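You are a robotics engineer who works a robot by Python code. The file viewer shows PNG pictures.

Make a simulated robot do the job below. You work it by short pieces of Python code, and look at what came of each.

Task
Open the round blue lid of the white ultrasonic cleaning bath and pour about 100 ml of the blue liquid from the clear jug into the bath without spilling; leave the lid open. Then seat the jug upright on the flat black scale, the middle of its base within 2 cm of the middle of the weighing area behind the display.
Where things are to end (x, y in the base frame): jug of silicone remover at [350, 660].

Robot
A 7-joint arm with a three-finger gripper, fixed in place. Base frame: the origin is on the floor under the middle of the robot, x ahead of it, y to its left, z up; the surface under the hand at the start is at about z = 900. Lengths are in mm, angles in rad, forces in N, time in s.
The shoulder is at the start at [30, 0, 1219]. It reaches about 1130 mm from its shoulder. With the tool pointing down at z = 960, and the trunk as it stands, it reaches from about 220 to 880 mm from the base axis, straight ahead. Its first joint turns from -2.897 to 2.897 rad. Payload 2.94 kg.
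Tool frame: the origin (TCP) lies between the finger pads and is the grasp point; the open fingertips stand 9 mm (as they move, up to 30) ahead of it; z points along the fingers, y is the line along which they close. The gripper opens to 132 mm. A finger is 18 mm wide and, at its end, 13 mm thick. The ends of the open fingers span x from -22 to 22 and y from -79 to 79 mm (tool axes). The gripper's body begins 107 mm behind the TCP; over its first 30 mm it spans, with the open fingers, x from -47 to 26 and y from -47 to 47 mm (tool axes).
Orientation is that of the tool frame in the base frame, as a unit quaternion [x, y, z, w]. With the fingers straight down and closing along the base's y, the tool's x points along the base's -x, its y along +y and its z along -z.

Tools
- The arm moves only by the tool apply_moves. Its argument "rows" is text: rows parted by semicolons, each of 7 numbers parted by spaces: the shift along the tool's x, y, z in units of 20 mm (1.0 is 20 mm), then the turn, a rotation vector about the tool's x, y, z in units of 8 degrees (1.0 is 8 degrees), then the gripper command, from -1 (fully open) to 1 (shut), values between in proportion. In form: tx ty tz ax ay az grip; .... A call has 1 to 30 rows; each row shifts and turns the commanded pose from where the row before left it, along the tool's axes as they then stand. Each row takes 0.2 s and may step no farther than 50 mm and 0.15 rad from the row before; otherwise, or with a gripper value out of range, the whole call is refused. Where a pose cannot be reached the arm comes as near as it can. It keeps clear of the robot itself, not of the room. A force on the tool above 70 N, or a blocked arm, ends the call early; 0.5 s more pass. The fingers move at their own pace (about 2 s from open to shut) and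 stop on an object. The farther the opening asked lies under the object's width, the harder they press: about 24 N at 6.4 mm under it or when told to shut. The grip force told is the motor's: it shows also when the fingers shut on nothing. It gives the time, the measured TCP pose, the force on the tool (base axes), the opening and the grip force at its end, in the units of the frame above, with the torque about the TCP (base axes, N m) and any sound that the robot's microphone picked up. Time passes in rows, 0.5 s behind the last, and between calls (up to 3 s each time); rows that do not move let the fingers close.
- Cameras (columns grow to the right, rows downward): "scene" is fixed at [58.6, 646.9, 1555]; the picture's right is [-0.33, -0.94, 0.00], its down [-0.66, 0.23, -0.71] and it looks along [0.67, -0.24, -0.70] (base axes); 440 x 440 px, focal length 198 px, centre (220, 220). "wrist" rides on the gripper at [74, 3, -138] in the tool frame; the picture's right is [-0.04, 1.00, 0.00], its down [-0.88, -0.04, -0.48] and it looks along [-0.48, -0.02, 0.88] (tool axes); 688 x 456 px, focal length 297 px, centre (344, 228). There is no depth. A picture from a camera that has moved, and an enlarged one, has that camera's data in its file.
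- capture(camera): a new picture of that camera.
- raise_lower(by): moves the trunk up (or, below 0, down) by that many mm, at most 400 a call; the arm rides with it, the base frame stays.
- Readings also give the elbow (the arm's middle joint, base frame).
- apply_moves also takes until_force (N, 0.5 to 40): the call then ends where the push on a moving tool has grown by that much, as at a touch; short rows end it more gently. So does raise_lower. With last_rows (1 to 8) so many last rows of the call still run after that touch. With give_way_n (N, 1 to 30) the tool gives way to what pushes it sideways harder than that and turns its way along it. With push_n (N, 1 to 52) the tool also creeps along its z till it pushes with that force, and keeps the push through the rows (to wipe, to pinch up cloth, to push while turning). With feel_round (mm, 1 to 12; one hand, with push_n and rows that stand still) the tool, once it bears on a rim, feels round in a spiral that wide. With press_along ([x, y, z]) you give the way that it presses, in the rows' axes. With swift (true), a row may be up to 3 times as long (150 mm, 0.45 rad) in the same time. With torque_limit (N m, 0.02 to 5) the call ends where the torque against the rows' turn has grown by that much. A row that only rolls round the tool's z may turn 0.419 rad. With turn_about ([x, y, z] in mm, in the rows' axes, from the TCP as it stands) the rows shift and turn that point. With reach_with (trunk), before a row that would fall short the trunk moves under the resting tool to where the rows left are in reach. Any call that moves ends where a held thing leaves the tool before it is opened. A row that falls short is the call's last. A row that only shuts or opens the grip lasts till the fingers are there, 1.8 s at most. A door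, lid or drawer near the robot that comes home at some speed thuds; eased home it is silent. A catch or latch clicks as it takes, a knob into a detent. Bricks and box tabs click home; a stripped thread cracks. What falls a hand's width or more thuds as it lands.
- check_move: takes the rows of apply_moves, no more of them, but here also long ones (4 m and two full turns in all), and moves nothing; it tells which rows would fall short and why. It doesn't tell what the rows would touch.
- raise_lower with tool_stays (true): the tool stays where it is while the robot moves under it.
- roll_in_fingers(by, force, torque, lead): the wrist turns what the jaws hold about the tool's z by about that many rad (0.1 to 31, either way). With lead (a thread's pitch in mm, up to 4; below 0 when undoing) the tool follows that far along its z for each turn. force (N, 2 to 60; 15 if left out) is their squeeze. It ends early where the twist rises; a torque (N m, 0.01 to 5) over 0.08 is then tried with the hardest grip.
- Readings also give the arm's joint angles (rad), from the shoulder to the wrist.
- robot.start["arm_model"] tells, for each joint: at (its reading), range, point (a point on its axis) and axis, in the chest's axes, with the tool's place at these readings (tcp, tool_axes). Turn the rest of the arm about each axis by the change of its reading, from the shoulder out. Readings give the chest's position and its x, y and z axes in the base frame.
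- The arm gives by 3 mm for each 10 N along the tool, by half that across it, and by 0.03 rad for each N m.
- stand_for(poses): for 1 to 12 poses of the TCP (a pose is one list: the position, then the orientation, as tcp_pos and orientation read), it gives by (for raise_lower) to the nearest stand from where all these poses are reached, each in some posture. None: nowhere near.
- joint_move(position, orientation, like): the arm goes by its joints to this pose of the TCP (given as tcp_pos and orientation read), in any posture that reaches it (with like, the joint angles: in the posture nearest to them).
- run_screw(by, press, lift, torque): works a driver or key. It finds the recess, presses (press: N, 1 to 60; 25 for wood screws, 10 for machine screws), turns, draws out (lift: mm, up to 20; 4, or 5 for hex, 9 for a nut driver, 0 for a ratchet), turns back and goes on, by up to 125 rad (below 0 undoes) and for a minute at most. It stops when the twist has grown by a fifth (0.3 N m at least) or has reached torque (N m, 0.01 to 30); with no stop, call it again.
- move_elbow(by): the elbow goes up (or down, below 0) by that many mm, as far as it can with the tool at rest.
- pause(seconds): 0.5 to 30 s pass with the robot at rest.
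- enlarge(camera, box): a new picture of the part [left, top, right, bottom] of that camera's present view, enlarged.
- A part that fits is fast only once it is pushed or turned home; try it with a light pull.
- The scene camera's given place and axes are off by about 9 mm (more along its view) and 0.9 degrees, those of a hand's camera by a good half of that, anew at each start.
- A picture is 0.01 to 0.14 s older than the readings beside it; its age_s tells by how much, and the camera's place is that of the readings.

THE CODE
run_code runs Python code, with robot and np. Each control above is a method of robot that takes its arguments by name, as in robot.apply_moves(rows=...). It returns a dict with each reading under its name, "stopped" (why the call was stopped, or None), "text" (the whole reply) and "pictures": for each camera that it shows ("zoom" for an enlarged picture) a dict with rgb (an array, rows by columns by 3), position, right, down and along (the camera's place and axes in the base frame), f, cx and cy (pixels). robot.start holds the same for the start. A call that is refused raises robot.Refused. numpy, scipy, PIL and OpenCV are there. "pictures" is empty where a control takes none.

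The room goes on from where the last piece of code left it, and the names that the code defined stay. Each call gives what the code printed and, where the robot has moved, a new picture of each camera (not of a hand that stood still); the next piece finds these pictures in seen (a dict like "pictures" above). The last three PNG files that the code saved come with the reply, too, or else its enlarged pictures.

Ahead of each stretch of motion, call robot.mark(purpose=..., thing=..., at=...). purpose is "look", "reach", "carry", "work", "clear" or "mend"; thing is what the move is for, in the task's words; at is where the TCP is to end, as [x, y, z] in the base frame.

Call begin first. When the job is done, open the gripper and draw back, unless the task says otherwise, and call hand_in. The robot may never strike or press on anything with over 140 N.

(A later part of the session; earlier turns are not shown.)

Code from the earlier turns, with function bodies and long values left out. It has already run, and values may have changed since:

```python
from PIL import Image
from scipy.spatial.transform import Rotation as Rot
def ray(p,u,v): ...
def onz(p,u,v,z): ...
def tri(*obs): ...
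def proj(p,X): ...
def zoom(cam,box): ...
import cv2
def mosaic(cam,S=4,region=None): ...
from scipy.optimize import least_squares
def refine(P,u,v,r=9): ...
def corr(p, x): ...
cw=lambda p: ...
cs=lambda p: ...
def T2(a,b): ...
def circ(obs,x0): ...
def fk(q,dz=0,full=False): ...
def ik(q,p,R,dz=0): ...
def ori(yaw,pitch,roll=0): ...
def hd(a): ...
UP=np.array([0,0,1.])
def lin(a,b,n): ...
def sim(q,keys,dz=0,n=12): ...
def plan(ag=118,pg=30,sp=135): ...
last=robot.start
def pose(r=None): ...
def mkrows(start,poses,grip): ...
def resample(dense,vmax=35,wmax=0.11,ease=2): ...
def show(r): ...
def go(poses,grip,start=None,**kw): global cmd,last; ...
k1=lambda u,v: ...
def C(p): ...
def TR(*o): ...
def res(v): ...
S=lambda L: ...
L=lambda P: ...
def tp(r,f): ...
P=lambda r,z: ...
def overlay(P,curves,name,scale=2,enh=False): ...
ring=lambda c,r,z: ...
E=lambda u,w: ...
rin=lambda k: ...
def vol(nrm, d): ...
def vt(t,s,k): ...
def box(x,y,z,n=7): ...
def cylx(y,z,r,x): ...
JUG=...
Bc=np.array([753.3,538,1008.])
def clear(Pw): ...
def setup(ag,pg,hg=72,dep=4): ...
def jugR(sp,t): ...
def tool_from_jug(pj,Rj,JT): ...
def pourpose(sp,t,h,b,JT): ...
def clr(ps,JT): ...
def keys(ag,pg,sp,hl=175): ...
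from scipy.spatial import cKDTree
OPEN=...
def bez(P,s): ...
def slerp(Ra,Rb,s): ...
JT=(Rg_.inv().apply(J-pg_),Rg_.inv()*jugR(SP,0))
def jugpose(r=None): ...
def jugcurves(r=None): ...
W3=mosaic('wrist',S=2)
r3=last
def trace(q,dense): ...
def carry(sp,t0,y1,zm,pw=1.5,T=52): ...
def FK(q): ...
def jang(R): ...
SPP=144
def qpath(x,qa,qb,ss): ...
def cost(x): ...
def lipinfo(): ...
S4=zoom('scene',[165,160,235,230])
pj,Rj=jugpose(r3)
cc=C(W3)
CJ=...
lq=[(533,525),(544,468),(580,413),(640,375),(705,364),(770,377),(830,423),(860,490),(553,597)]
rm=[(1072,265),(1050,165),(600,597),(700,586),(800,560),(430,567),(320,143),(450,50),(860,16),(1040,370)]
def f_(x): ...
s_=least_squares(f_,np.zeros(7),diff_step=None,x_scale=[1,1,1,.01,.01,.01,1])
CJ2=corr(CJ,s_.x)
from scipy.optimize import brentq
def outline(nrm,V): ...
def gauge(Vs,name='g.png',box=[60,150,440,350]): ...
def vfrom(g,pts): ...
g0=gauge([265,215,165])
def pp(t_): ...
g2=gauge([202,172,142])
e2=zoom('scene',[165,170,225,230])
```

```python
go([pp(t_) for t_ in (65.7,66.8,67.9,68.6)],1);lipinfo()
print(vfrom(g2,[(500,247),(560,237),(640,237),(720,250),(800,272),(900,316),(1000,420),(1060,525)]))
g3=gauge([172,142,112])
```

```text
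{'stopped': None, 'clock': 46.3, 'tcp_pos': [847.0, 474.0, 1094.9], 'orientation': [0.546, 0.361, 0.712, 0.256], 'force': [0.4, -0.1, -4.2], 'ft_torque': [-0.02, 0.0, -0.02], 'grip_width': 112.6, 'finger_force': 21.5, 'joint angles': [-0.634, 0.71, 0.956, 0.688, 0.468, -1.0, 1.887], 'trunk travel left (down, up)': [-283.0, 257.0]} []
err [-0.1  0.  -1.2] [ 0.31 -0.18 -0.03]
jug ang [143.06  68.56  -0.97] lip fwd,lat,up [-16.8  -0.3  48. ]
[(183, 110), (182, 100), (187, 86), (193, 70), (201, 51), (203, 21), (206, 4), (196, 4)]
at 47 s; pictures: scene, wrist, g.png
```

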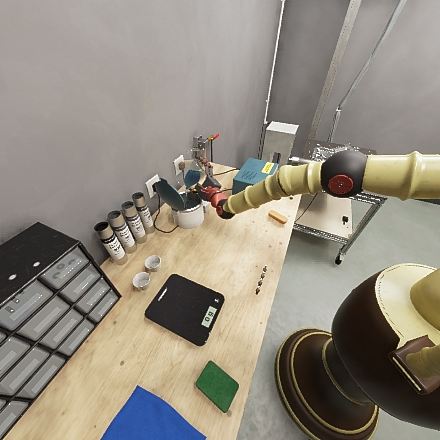

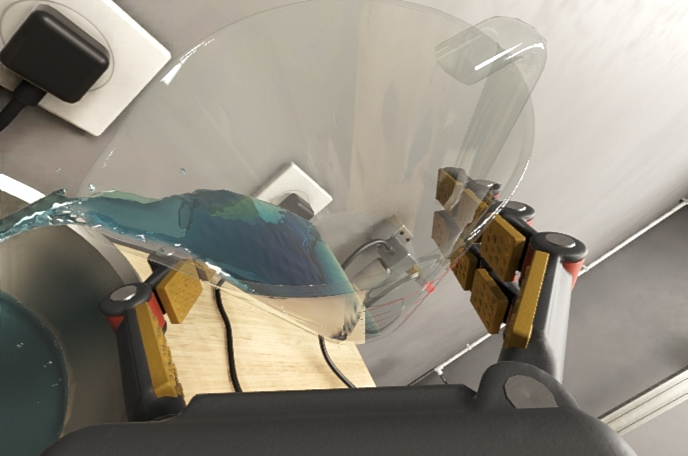

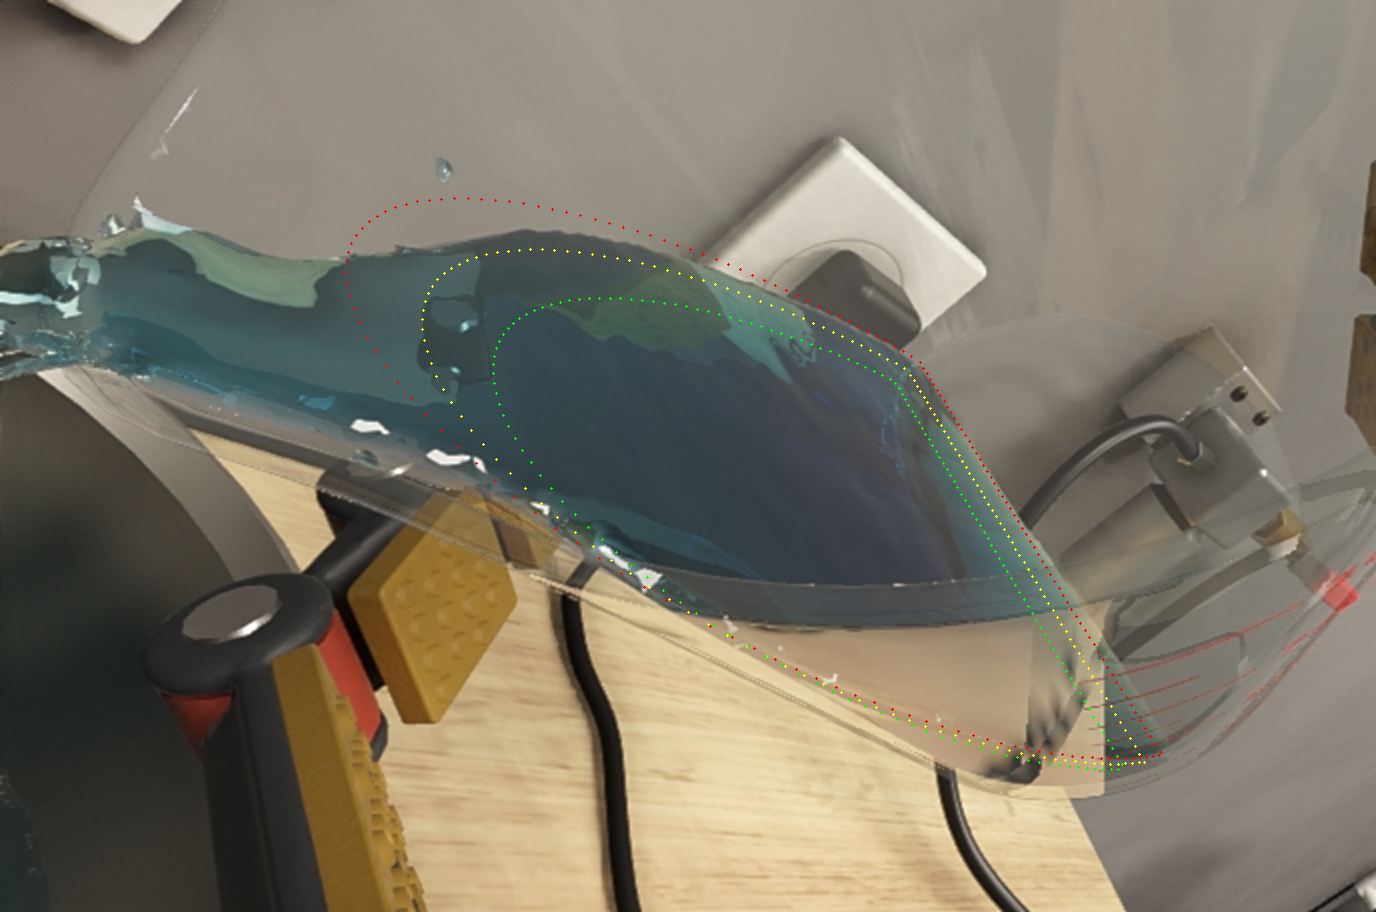

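```python
g4=gauge([172,142,112]);e2=zoom('scene',[165,170,225,230]);Image.fromarray(e2['rgb']).resize((880,880)).save('o2.png')
```

```text
at 52 s; pictures: g.png, o2.png
```

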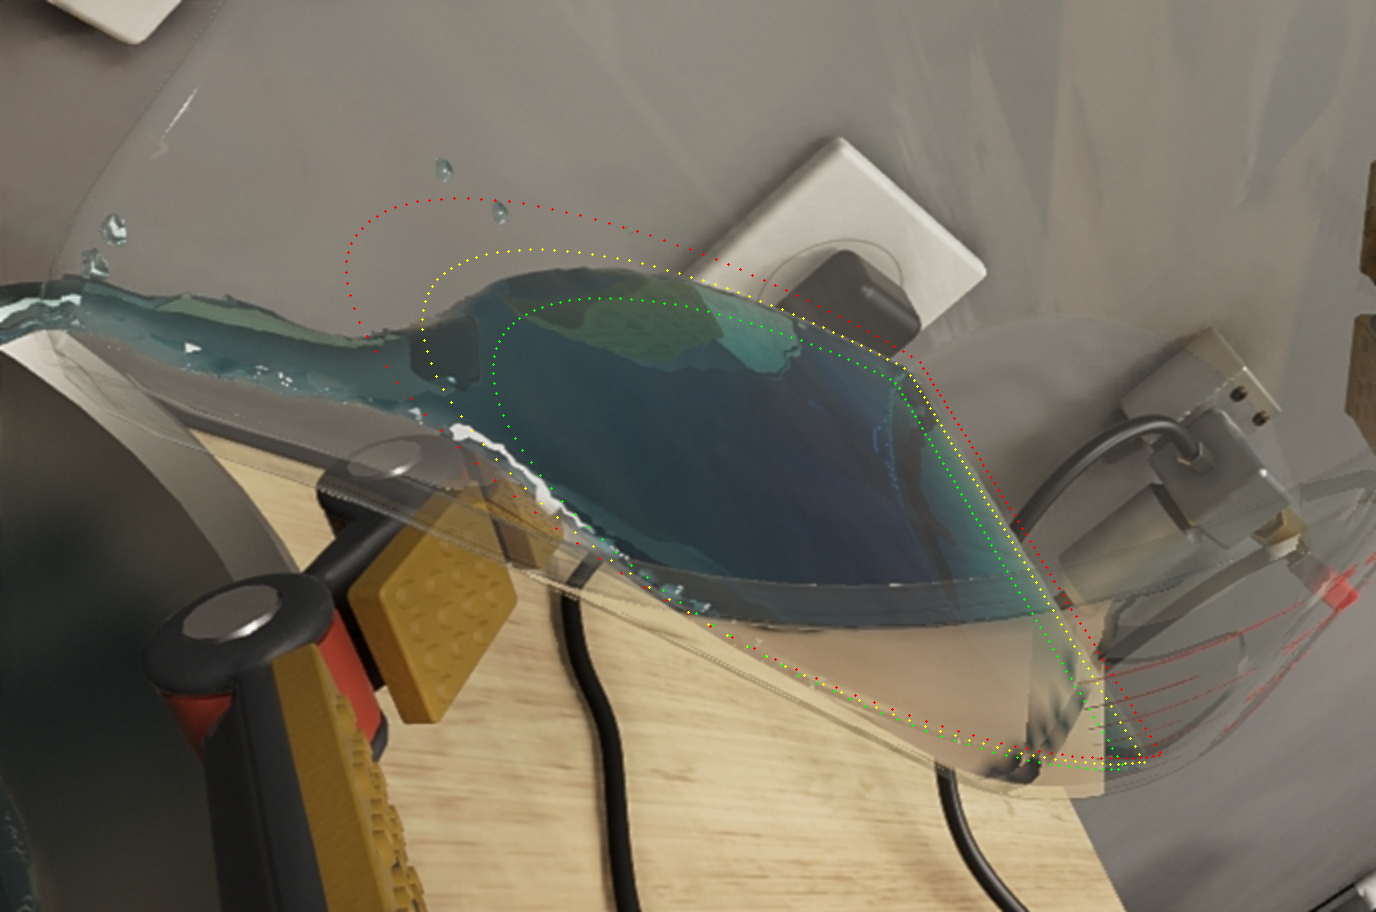

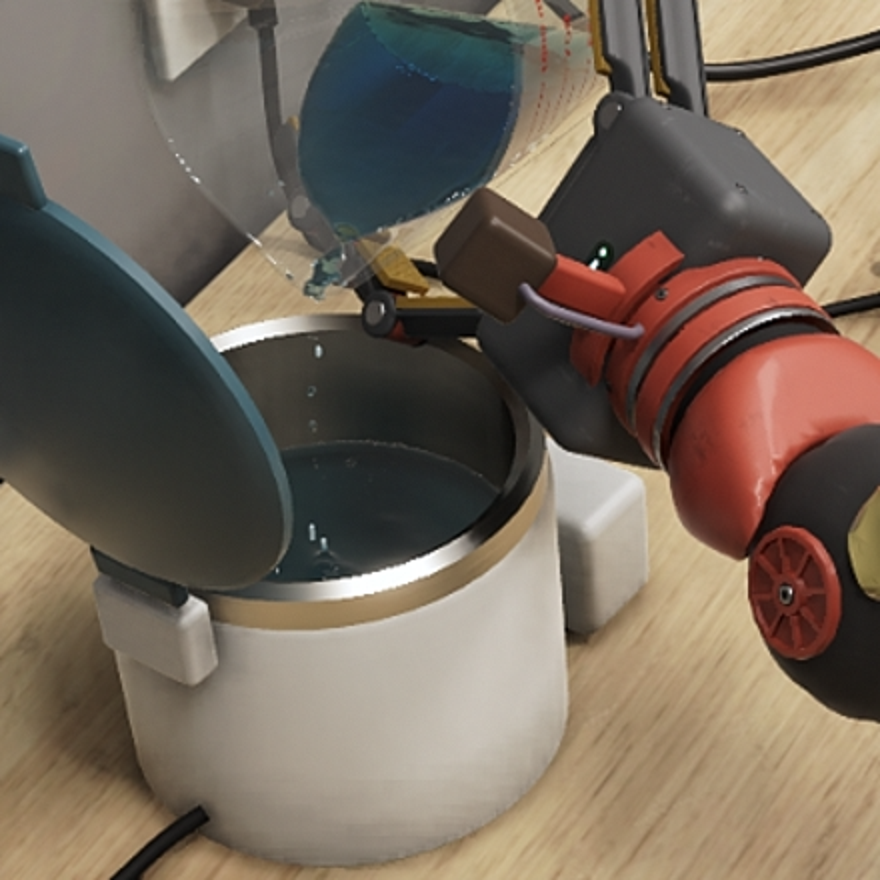

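```python
robot.mark(purpose='work',thing='pour blue liquid from the clear jug into the bath',at=pp(52)[0].round().tolist())
go([pp(t_) for t_ in (66,62.5,59,56,53.5,52)],1);lipinfo()
g5=gauge([242,142,112])
```

```text
{'stopped': None, 'clock': 54.5, 'tcp_pos': [857.9, 466.7, 1083.3], 'orientation': [0.645, 0.331, 0.669, 0.165], 'force': [-0.5, 0.6, -4.0], 'ft_torque': [0.01, 0.01, -0.01], 'grip_width': 112.6, 'finger_force': 21.5, 'joint angles': [-0.618, 0.646, 0.937, 0.735, 0.564, -0.784, 2.028], 'trunk travel left (down, up)': [-283.0, 257.0]} []
err [-0.6  1.1 -0.4] [-0.15  0.07  0.13]
jug ang [144.34  52.03   0.27] lip fwd,lat,up [-22.9  -0.2  65.5]
at 55 s; pictures: scene, wrist, g.png
```

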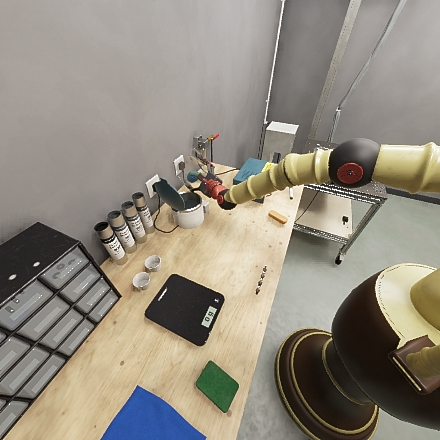

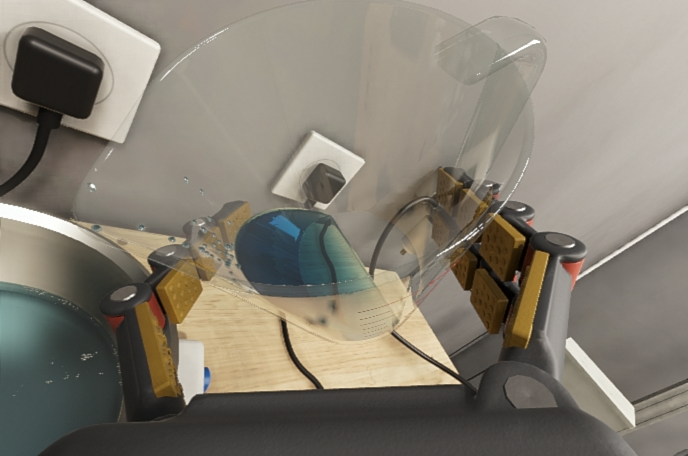

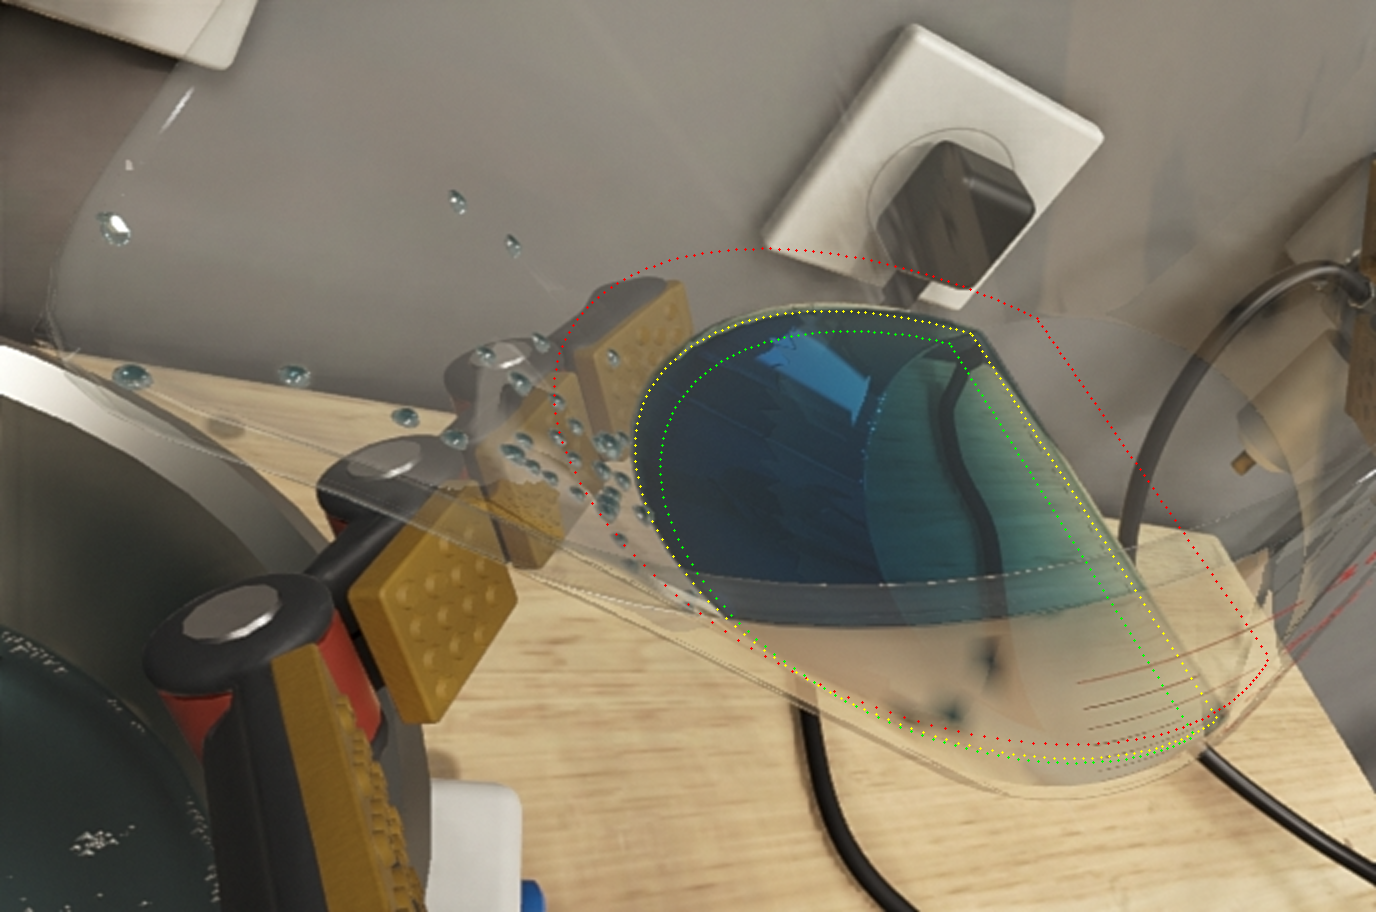

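```python
print(vfrom(g5,[(634,450),(660,372),(730,322),(830,305),(930,316),(1030,405),(1090,497)]))
def oncyl(p,u,w,rad=62):
    o,d=ray(p,u,w);P=o+np.outer(np.arange(0,1200,.05),d);ins=np.hypot(*(P[:,:2]-Bc[:2]).T)<rad;return P[np.where(ins)[0][-1]].round(1)
S5=zoom('scene',[165,160,235,230]);S5['cam']='s'
im=np.hstack([S4['rgb'][230:330,100:240],S5['rgb'][230:330,100:240]]).astype(float)
Image.fromarray(np.clip(im*2.5,0,255).astype(np.uint8)).resize((1400,500),Image.BICUBIC).save('o2.png')
print([(w,oncyl(C(S5),160,w)[2]) for w in (250,255,260,265)])
qn=np.array(last['joint angles']);p0,Rc=pose();off=p0-fk(qn)[0];Roff=Rc*Rot.from_matrix(fk(qn)[1]).inv()
def ret(spm,spe,t1):
    pe,Re=tool_from_jug(np.array([350,660,914.5+22]),jugR(spe,0),JT);out=[]
    for s in np.linspace(0,1,51):
        yw=bez([144,spm,spm,spe,spe],s);t_=52*(1-min(s/t1,1))**1.6
        out.append((bez([p0,p0+[-20,-70,70],[560,330,1110],pe+[60,-90,70],pe],s),jugR(yw,t_)*JT[1].inv()))
    out[0]=(p0,Rc);return out
for spm,spe,t1 in ((144,150,0.8),(135,150,0.8),(125,150,0.8),(125,150,0.6),(135,150,0.95)):
    d=ret(spm,spe,t1);Q,me=trace(qn,d);cl=np.array([np.minimum(*clr(k,JT)) for k in d])[2:].min(0)
    print(spm,spe,t1,'e%.3f'%me,'maxstep',np.abs(np.diff(Q,axis=0)).max().round(2),'j7max',Q[:,6].max().round(2),'j6max',Q[:,5].max().round(2),'end',Q[-1].round(2),cl)
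```

```text
[(144, 79), (144, 72), (148, 58), (152, 38), (156, 16), (157, 4), (157, 4)]
[(250, np.float64(963.2)), (255, np.float64(958.2)), (260, np.float64(953.2)), (265, np.float64(948.1))]
144 150 0.8 e0.000 maxstep 0.04 j7max 2.56 j6max -0.46 end [-1.33  0.19  1.06  1.26  1.24 -0.64  2.5 ] [ 31.  66. 107.  40.]
135 150 0.8 e0.000 maxstep 0.04 j7max 2.51 j6max -0.52 end [-1.33  0.17  1.11  1.22  1.26 -0.63  2.48] [ 31.  63. 108.  40.]
125 150 0.8 e0.000 maxstep 0.06 j7max 2.47 j6max -0.57 end [-1.33  0.15  1.15  1.19  1.28 -0.63  2.46] [ 32.  60. 109.  40.]
125 150 0.6 e0.000 maxstep 0.06 j7max 2.47 j6max -0.48 end [-1.33  0.15  1.15  1.19  1.28 -0.63  2.46] [ 33.  61. 109.  40.]
135 150 0.95 e0.000 maxstep 0.04 j7max 2.48 j6max -0.6 end [-1.33  0.17  1.12  1.21  1.26 -0.63  2.48] [ 31.  63. 108.  40.]
at 55 s; pictures: o2.png
```

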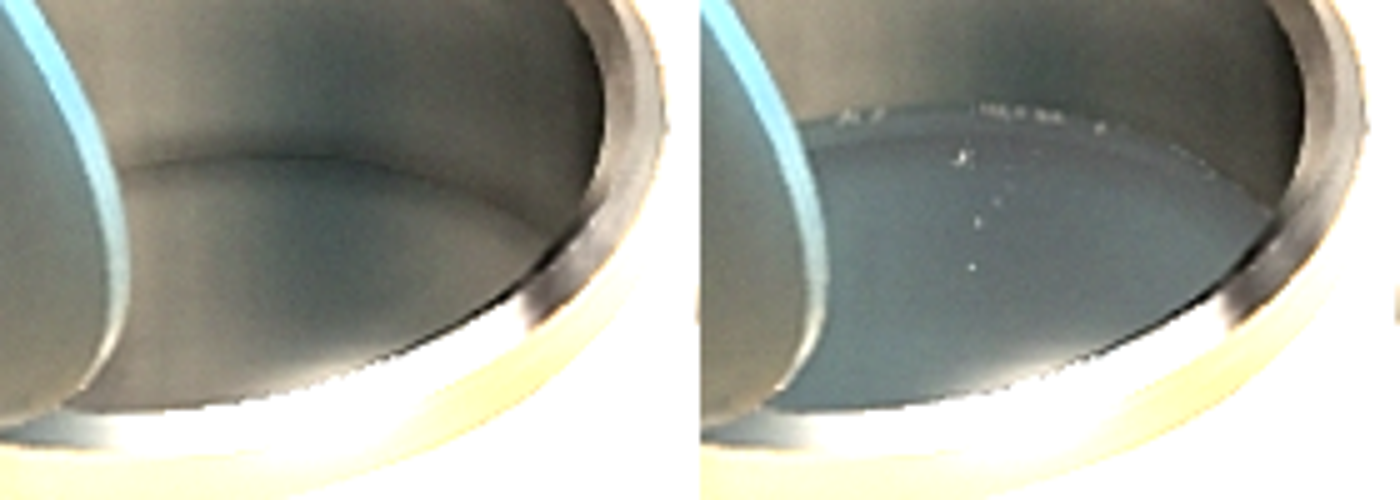

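```python
d=ret(141,148,0.8);path=resample(d,vmax=30,wmax=0.08)
ck=robot.check_move(rows=mkrows(pose(),path,1))['text'];print(len(path),ck)
goal=tool_from_jug(np.array([350,660,914.5]),jugR(148,0),JT)
if ck.strip().startswith('every row'):
    robot.mark(purpose='carry',thing='clear jug onto the flat black scale',at=goal[0].round().tolist())
    go(path,1);print(jugpose()[0],jugpose()[1].as_euler('ZYX',degrees=True))
    W6=mosaic('wrist',S=2);W6['cam']='w';S6=zoom('scene',[115,230,240,355]);S6['cam']='s';r6=last
    cv=jugcurves()+[(ring([350,660],20,914.5),(255,255,0)),([[350,660,914.5]],(255,255,0))]
    overlay(W6,cv,'o1.png',1);overlay(S6,cv,'o2.png',2)
```

```text
25 every row is in reach
{'stopped': None, 'clock': 60.8, 'tcp_pos': [353.8, 662.8, 1008.3], 'orientation': [0.853, 0.211, 0.453, -0.15], 'force': [0.1, 0.6, -2.9], 'ft_torque': [0.07, -0.02, 0.02], 'grip_width': 112.6, 'finger_force': 21.4, 'joint angles': [-1.33, 0.204, 1.07, 1.222, 1.302, -0.648, 2.463], 'trunk travel left (down, up)': [-283.0, 257.0]} []
err [1.6 0.2 2. ] [ 0.   -0.   -0.11]
[351.609 660.25  938.5  ] [147.889   0.004  -0.003]
at 61 s; pictures: scene, wrist, o1.png, o2.png
```

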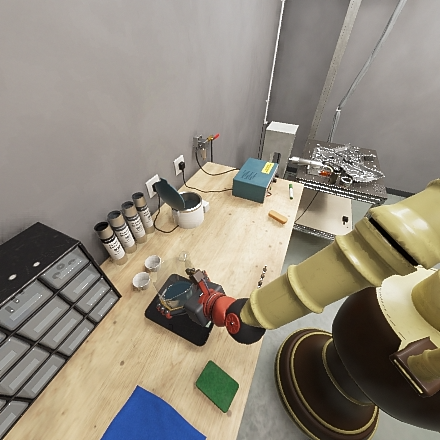

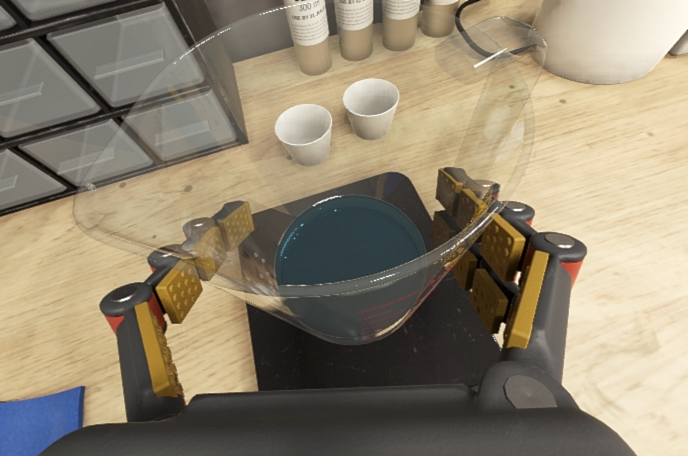

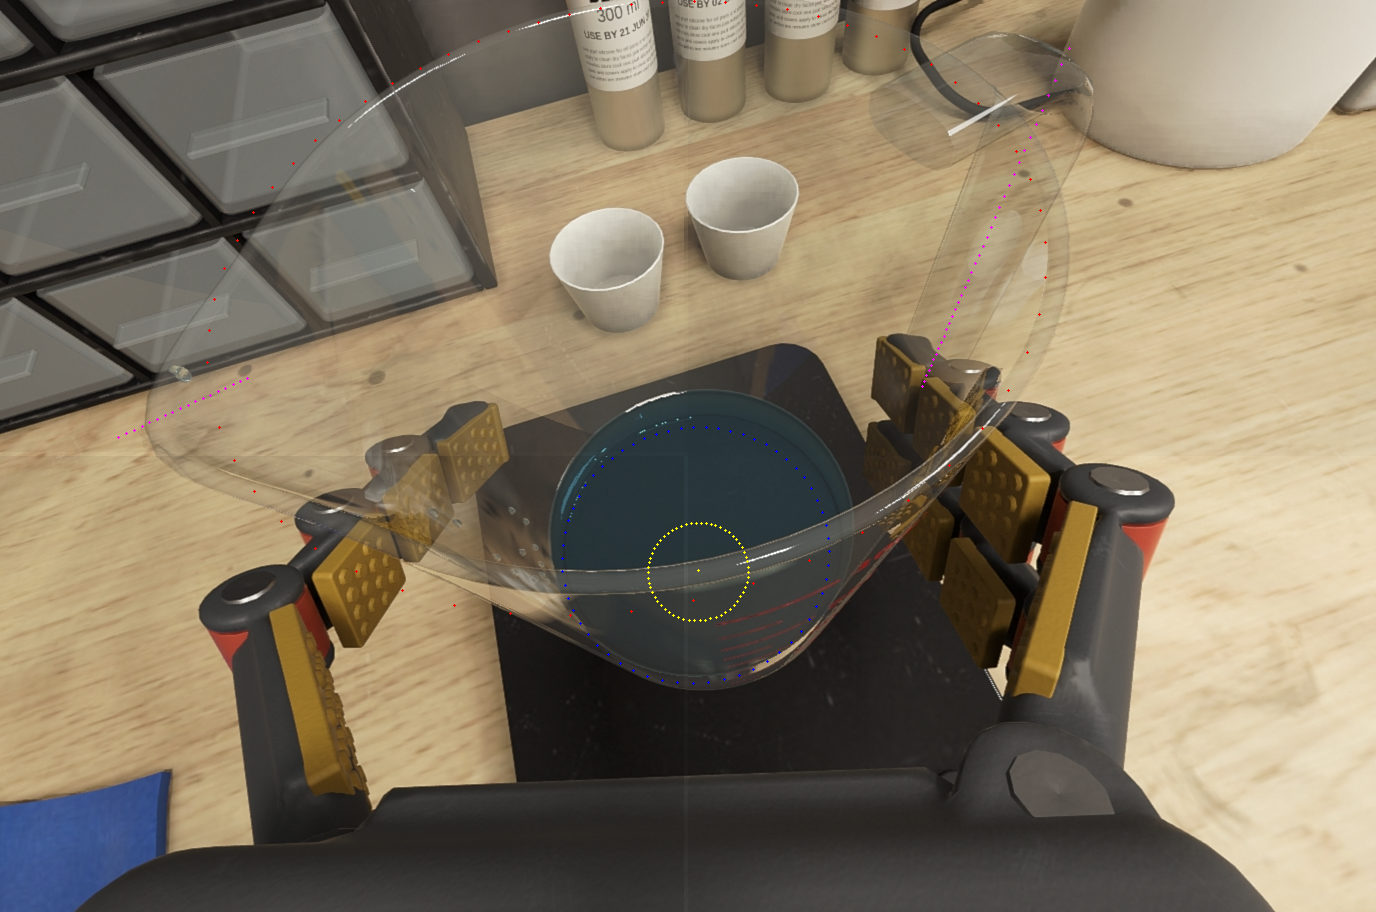

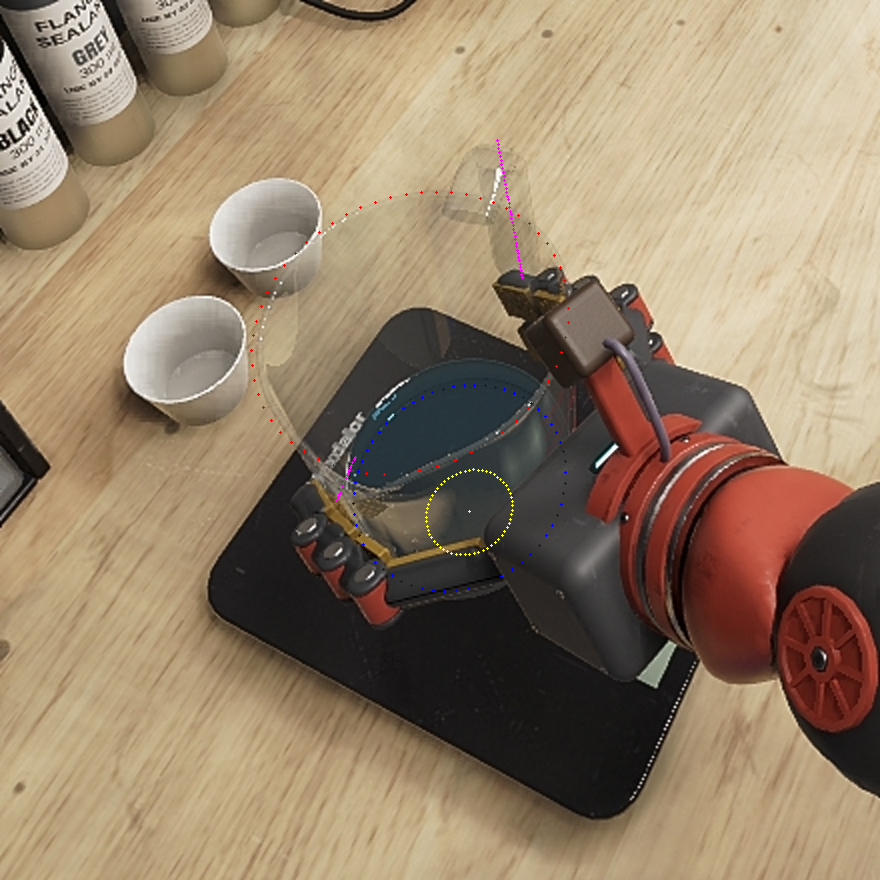

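```python
robot.mark(purpose='carry',thing='clear jug onto the flat black scale',at=goal[0].round().tolist())
ps=[tool_from_jug(np.array([349.5,660,z]),jugR(148,0),JT) for z in (934,929,924,920,917.5,916,914.5,913,911.5,910)]
go(ps,1,until_force=3);print(jugpose()[0],jugpose()[1].as_euler('ZYX',degrees=True));print(last['text'][:300])
```

```text
{'stopped': "stopped in row 10: the force on the tool changed by as much as was asked; the commanded pose now lies on the row's line, as far along as the tool got", 'clock': 63.4, 'tcp_pos': [351.9, 662.1, 984.2], 'orientation': [0.853, 0.21, 0.453, -0.15], 'force': [-0.4, 0.5, -2.1], 'ft_torque': [0.0, -0.06, 0.0], 'grip_width': 112.6, 'finger_force': 22.1, 'joint angles': [-1.335, 0.239, 1.098, 1.189, 1.271, -0.66, 2.51], 'trunk travel left (down, up)': [-283.0, 257.0]} []
err [ 0.2 -0.5  4.4] [ 0.05  0.01 -0.21]
[349.683 659.617 914.398] [147.791  -0.039  -0.038]
clock: 63.4
tcp_pos: [351.9, 662.1, 984.2]
orientation: [0.853, 0.21, 0.453, -0.15]
force: [-0.4, 0.5, -2.1]
ft_torque: [0.0, -0.06, 0.0]
grip_width: 112.6
finger_force: 22.1
joint angles: [-1.335, 0.239, 1.098, 1.189, 1.271, -0.66, 2.51]
elbow: [95.8, 272.2, 1446.5]
joints allow a turn about the to
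at 63 s; pictures: scene, wrist
```

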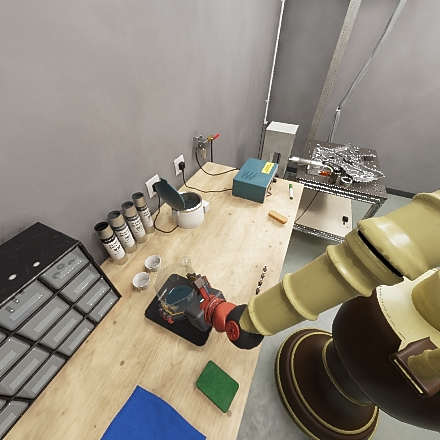

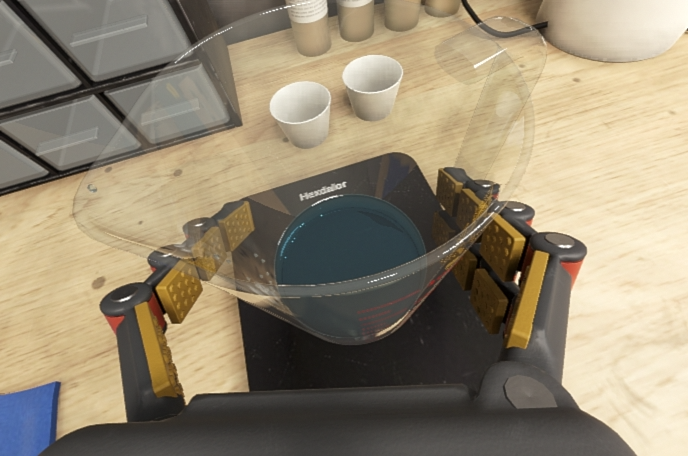

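```python
p0,Rc=pose();zg=Rc.apply([0,0,1]);end=p0-150*zg+45*UP
ps=[(p0,Rc)]+resample([(bez([p0,p0-90*zg,p0-140*zg,end],s),Rc) for s in np.linspace(0,1,30)],vmax=25)
ck=robot.check_move(rows=mkrows(pose(),ps,-1))['text'];print(ck)
if ck.strip().startswith('every row'):
    robot.mark(purpose='clear',thing='clear jug',at=end.round().tolist())
    go(ps,-1)
    S7=mosaic('scene',S=4,region=(90,150,310,370));S7['cam']='s';W7=mosaic('wrist',S=2);W7['cam']='w'
    cv=[(ring([350,660],20,914.5),(255,255,0)),(ring([350,660],50,914.5),(255,0,0)),(ring([350,660],60,1060),(255,0,0))]
    overlay(W7,cv,'o1.png',1);overlay(S7,cv,'o2.png',1.5)
    Image.fromarray(zoom('scene',[145,165,225,245])['rgb']).resize((880,880)).save('o3.png')
```

```text
would fall short: row 7, 8, 9, 10, 11 (row 7: the arm would meet the robot's body; short by 13.0 mm and 0.0 rad; no clear posture reaches the last pose from here; it does with the tool turned by [0.14, 0.052, 0.227] rad about the base axes; with reach_with the robot looks for a place from which the rows are in reach)
at 63 s; pictures: scene, wrist
```

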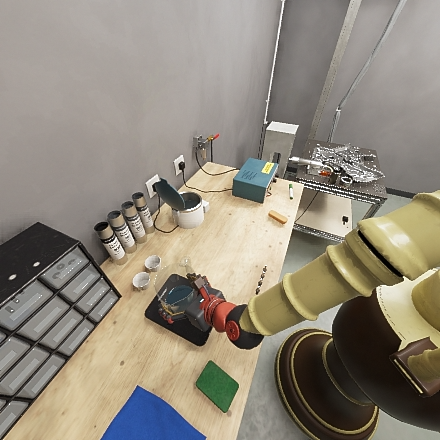

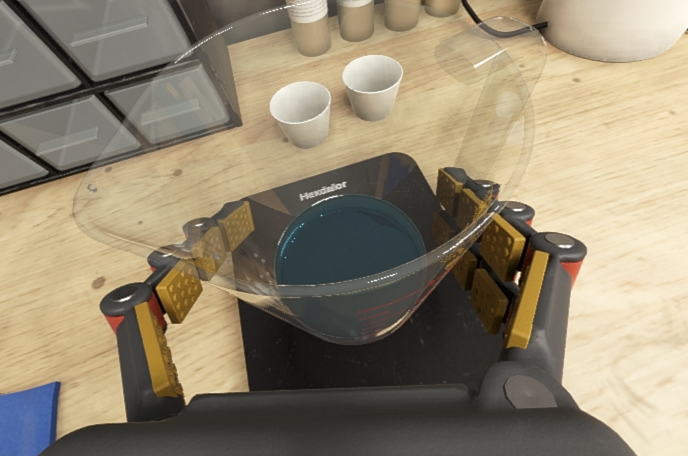

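```python
kd=cKDTree(np.array([350,660,914.5])+jugR(148,0).apply(JUG))
cands=[]
for dd,side,up,yw in ((135,35,20,10),(135,20,30,18),(150,50,20,15),(110,0,0,0)):
    end=p0-dd*zg+up*UP+side*hd(-60)
    dn=[(bez([p0,p0-80*zg,p0-min(dd,115)*zg,end],s),Rot.from_rotvec(UP*np.radians(yw)*max(0,(s-.4)/.6)**1.5)*Rc) for s in np.linspace(0,1,30)]
    ps=[(p0,Rc)]+resample(dn,vmax=25);cands.append(ps)
    print(dd,side,up,yw,[int(kd.query(p+R.apply(OPEN))[0].min()) for p,R in ps],robot.check_move(rows=mkrows(pose(),ps,-1))['text'][:120])
```

```text
135 35 20 10 [10, 10, 10, 11, 17, 25, 34, 45, 53, 57] every row is in reach
135 20 30 18 [10, 10, 10, 11, 18, 28, 37, 47, 55, 58] every row is in reach
150 50 20 15 [10, 10, 10, 11, 16, 23, 33, 44, 59, 69, 74] every row is in reach
110 0 0 0 [10, 10, 10, 11, 17, 27, 34, 38] would fall short: row 8 (row 8: the arm would meet the robot's body; short by 8.0 mm and 0.0 rad; the last pose is in re
at 63 s; pictures: scene, wrist
```

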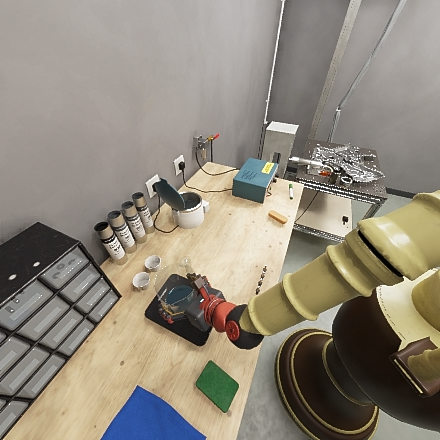

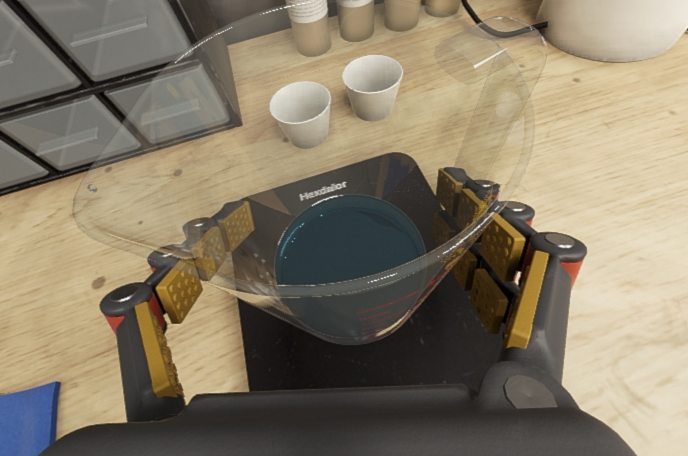

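```python
ps=[cands[2][0]]+cands[2]
robot.mark(purpose='clear',thing='clear jug',at=ps[-1][0].round().tolist())
go(ps,-1)
S7=mosaic('scene',S=4,region=(90,150,310,370));S7['cam']='s';W7=mosaic('wrist',S=2);W7['cam']='w'
cv=[(ring([350,660],20,914.5),(255,255,0)),(ring([350,660],50,914.5),(255,0,0)),(ring([350,660],60,1060),(255,0,0))]
overlay(W7,cv,'o1.png',1);overlay(S7,cv,'o2.png',1.5)
Image.fromarray(zoom('scene',[145,165,225,245])['rgb']).resize((880,880)).save('o3.png')
```

```text
{'stopped': None, 'clock': 67.1, 'tcp_pos': [272.1, 553.1, 1083.5], 'orientation': [0.818, 0.32, 0.429, -0.209], 'force': [0.3, 0.1, 0.7], 'ft_torque': [0.02, -0.01, 0.02], 'grip_width': 131.6, 'finger_force': 0.0, 'joint angles': [-1.346, -0.374, 1.239, 1.642, 0.998, -0.517, 2.592], 'trunk travel left (down, up)': [-283.0, 257.0]} []
err [ 1.7  1.3 -2.3] [0.07 0.07 0.12]
at 67 s; pictures: scene, wrist, o1.png, o2.png, o3.png
```

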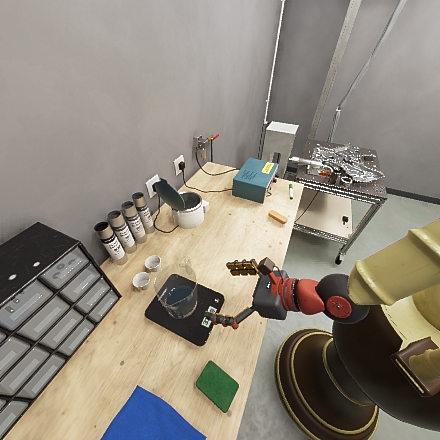

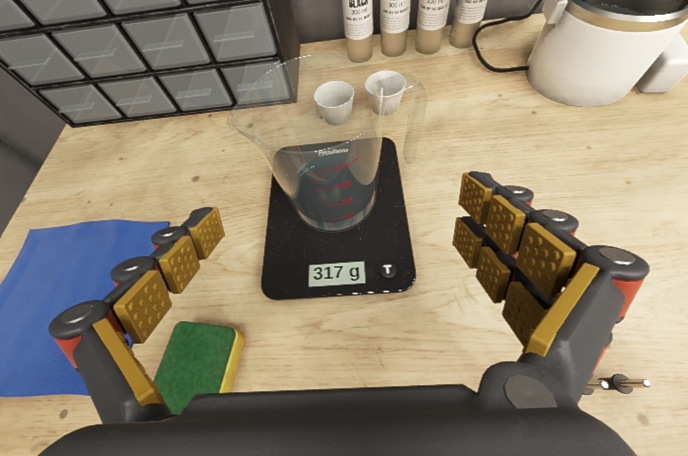

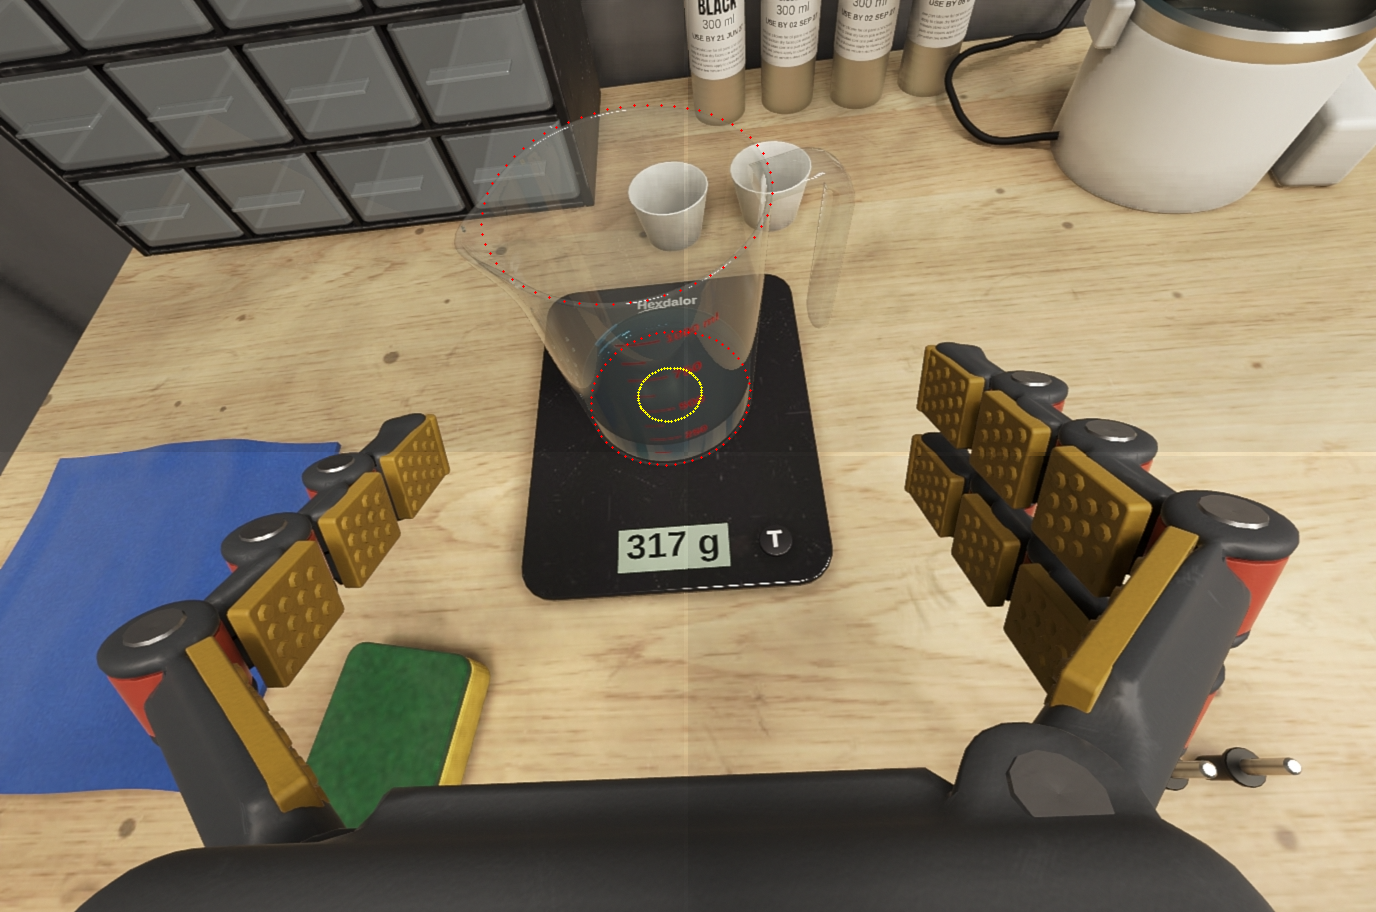

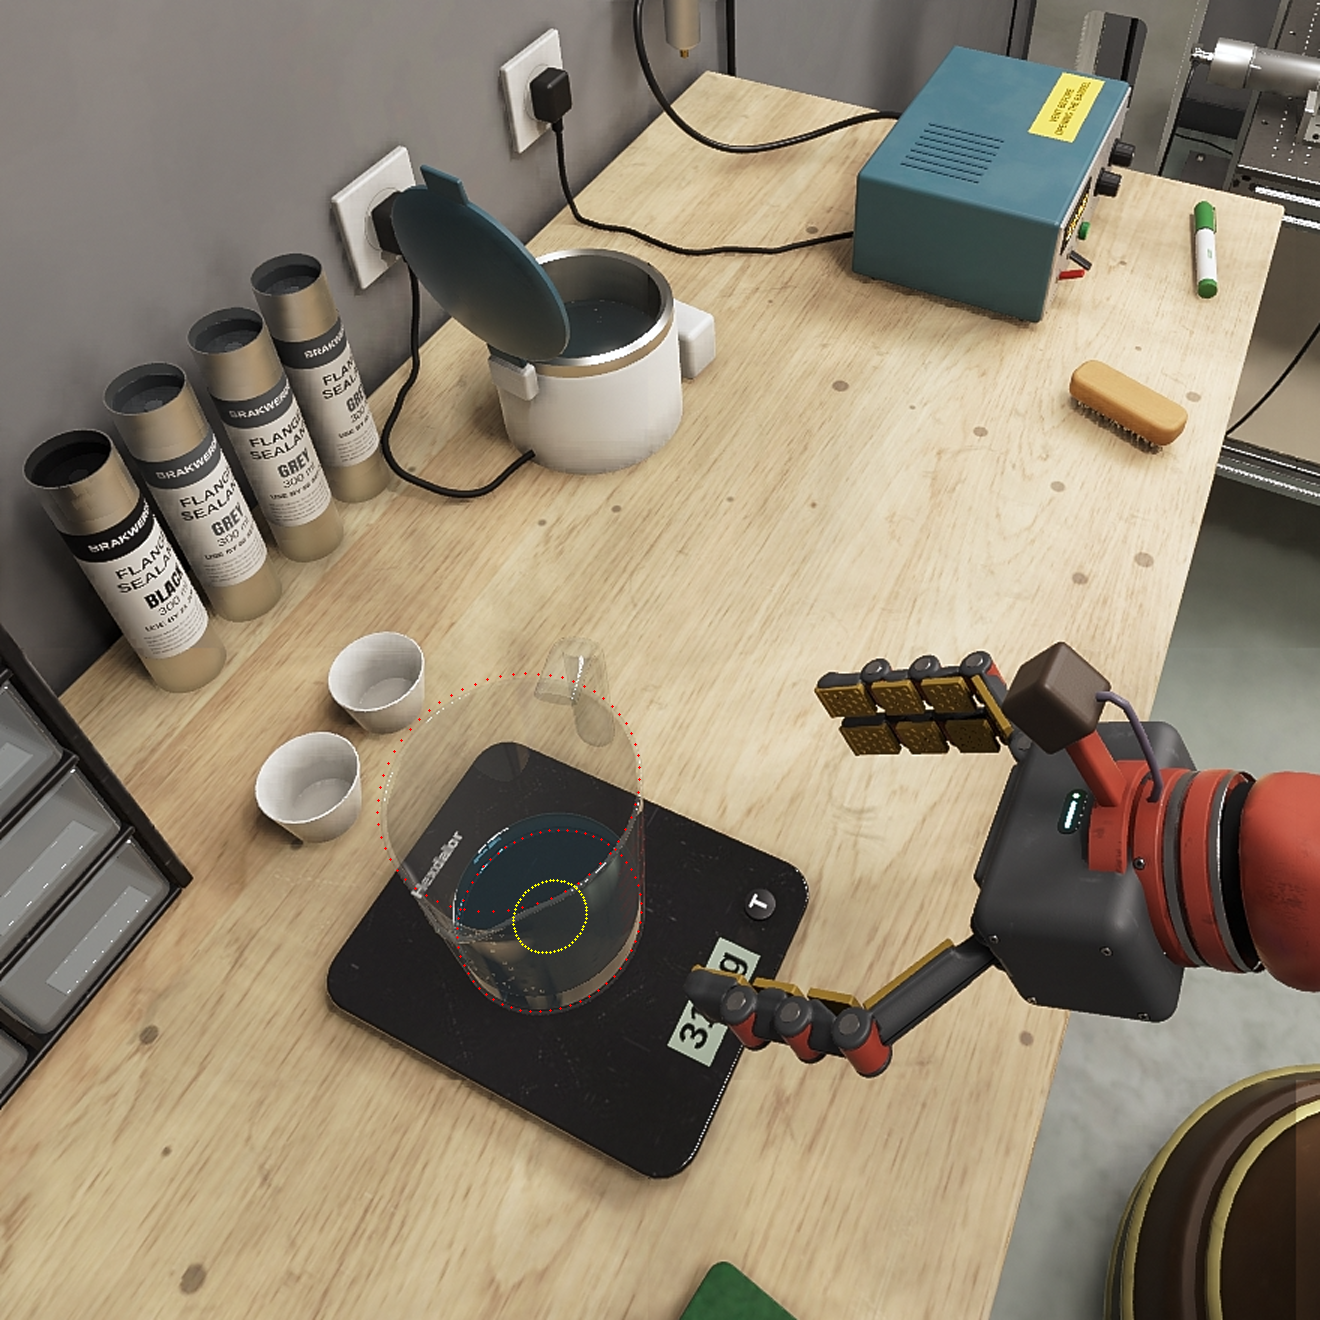

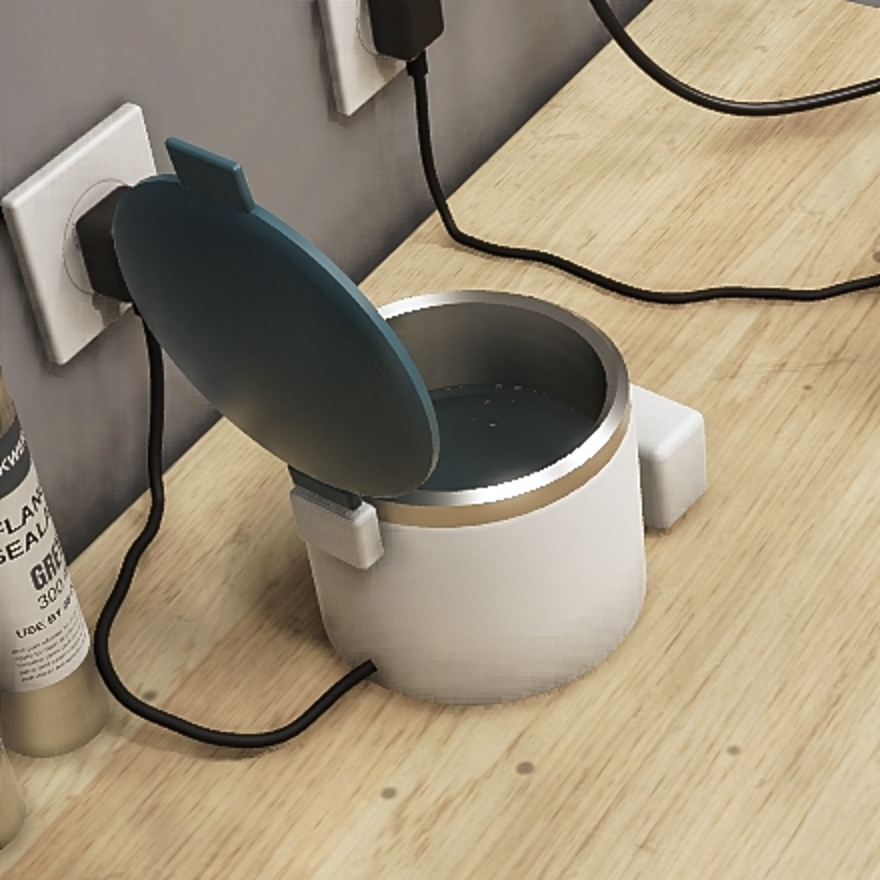

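Request:
hand_in()

```text
Handed in.
```

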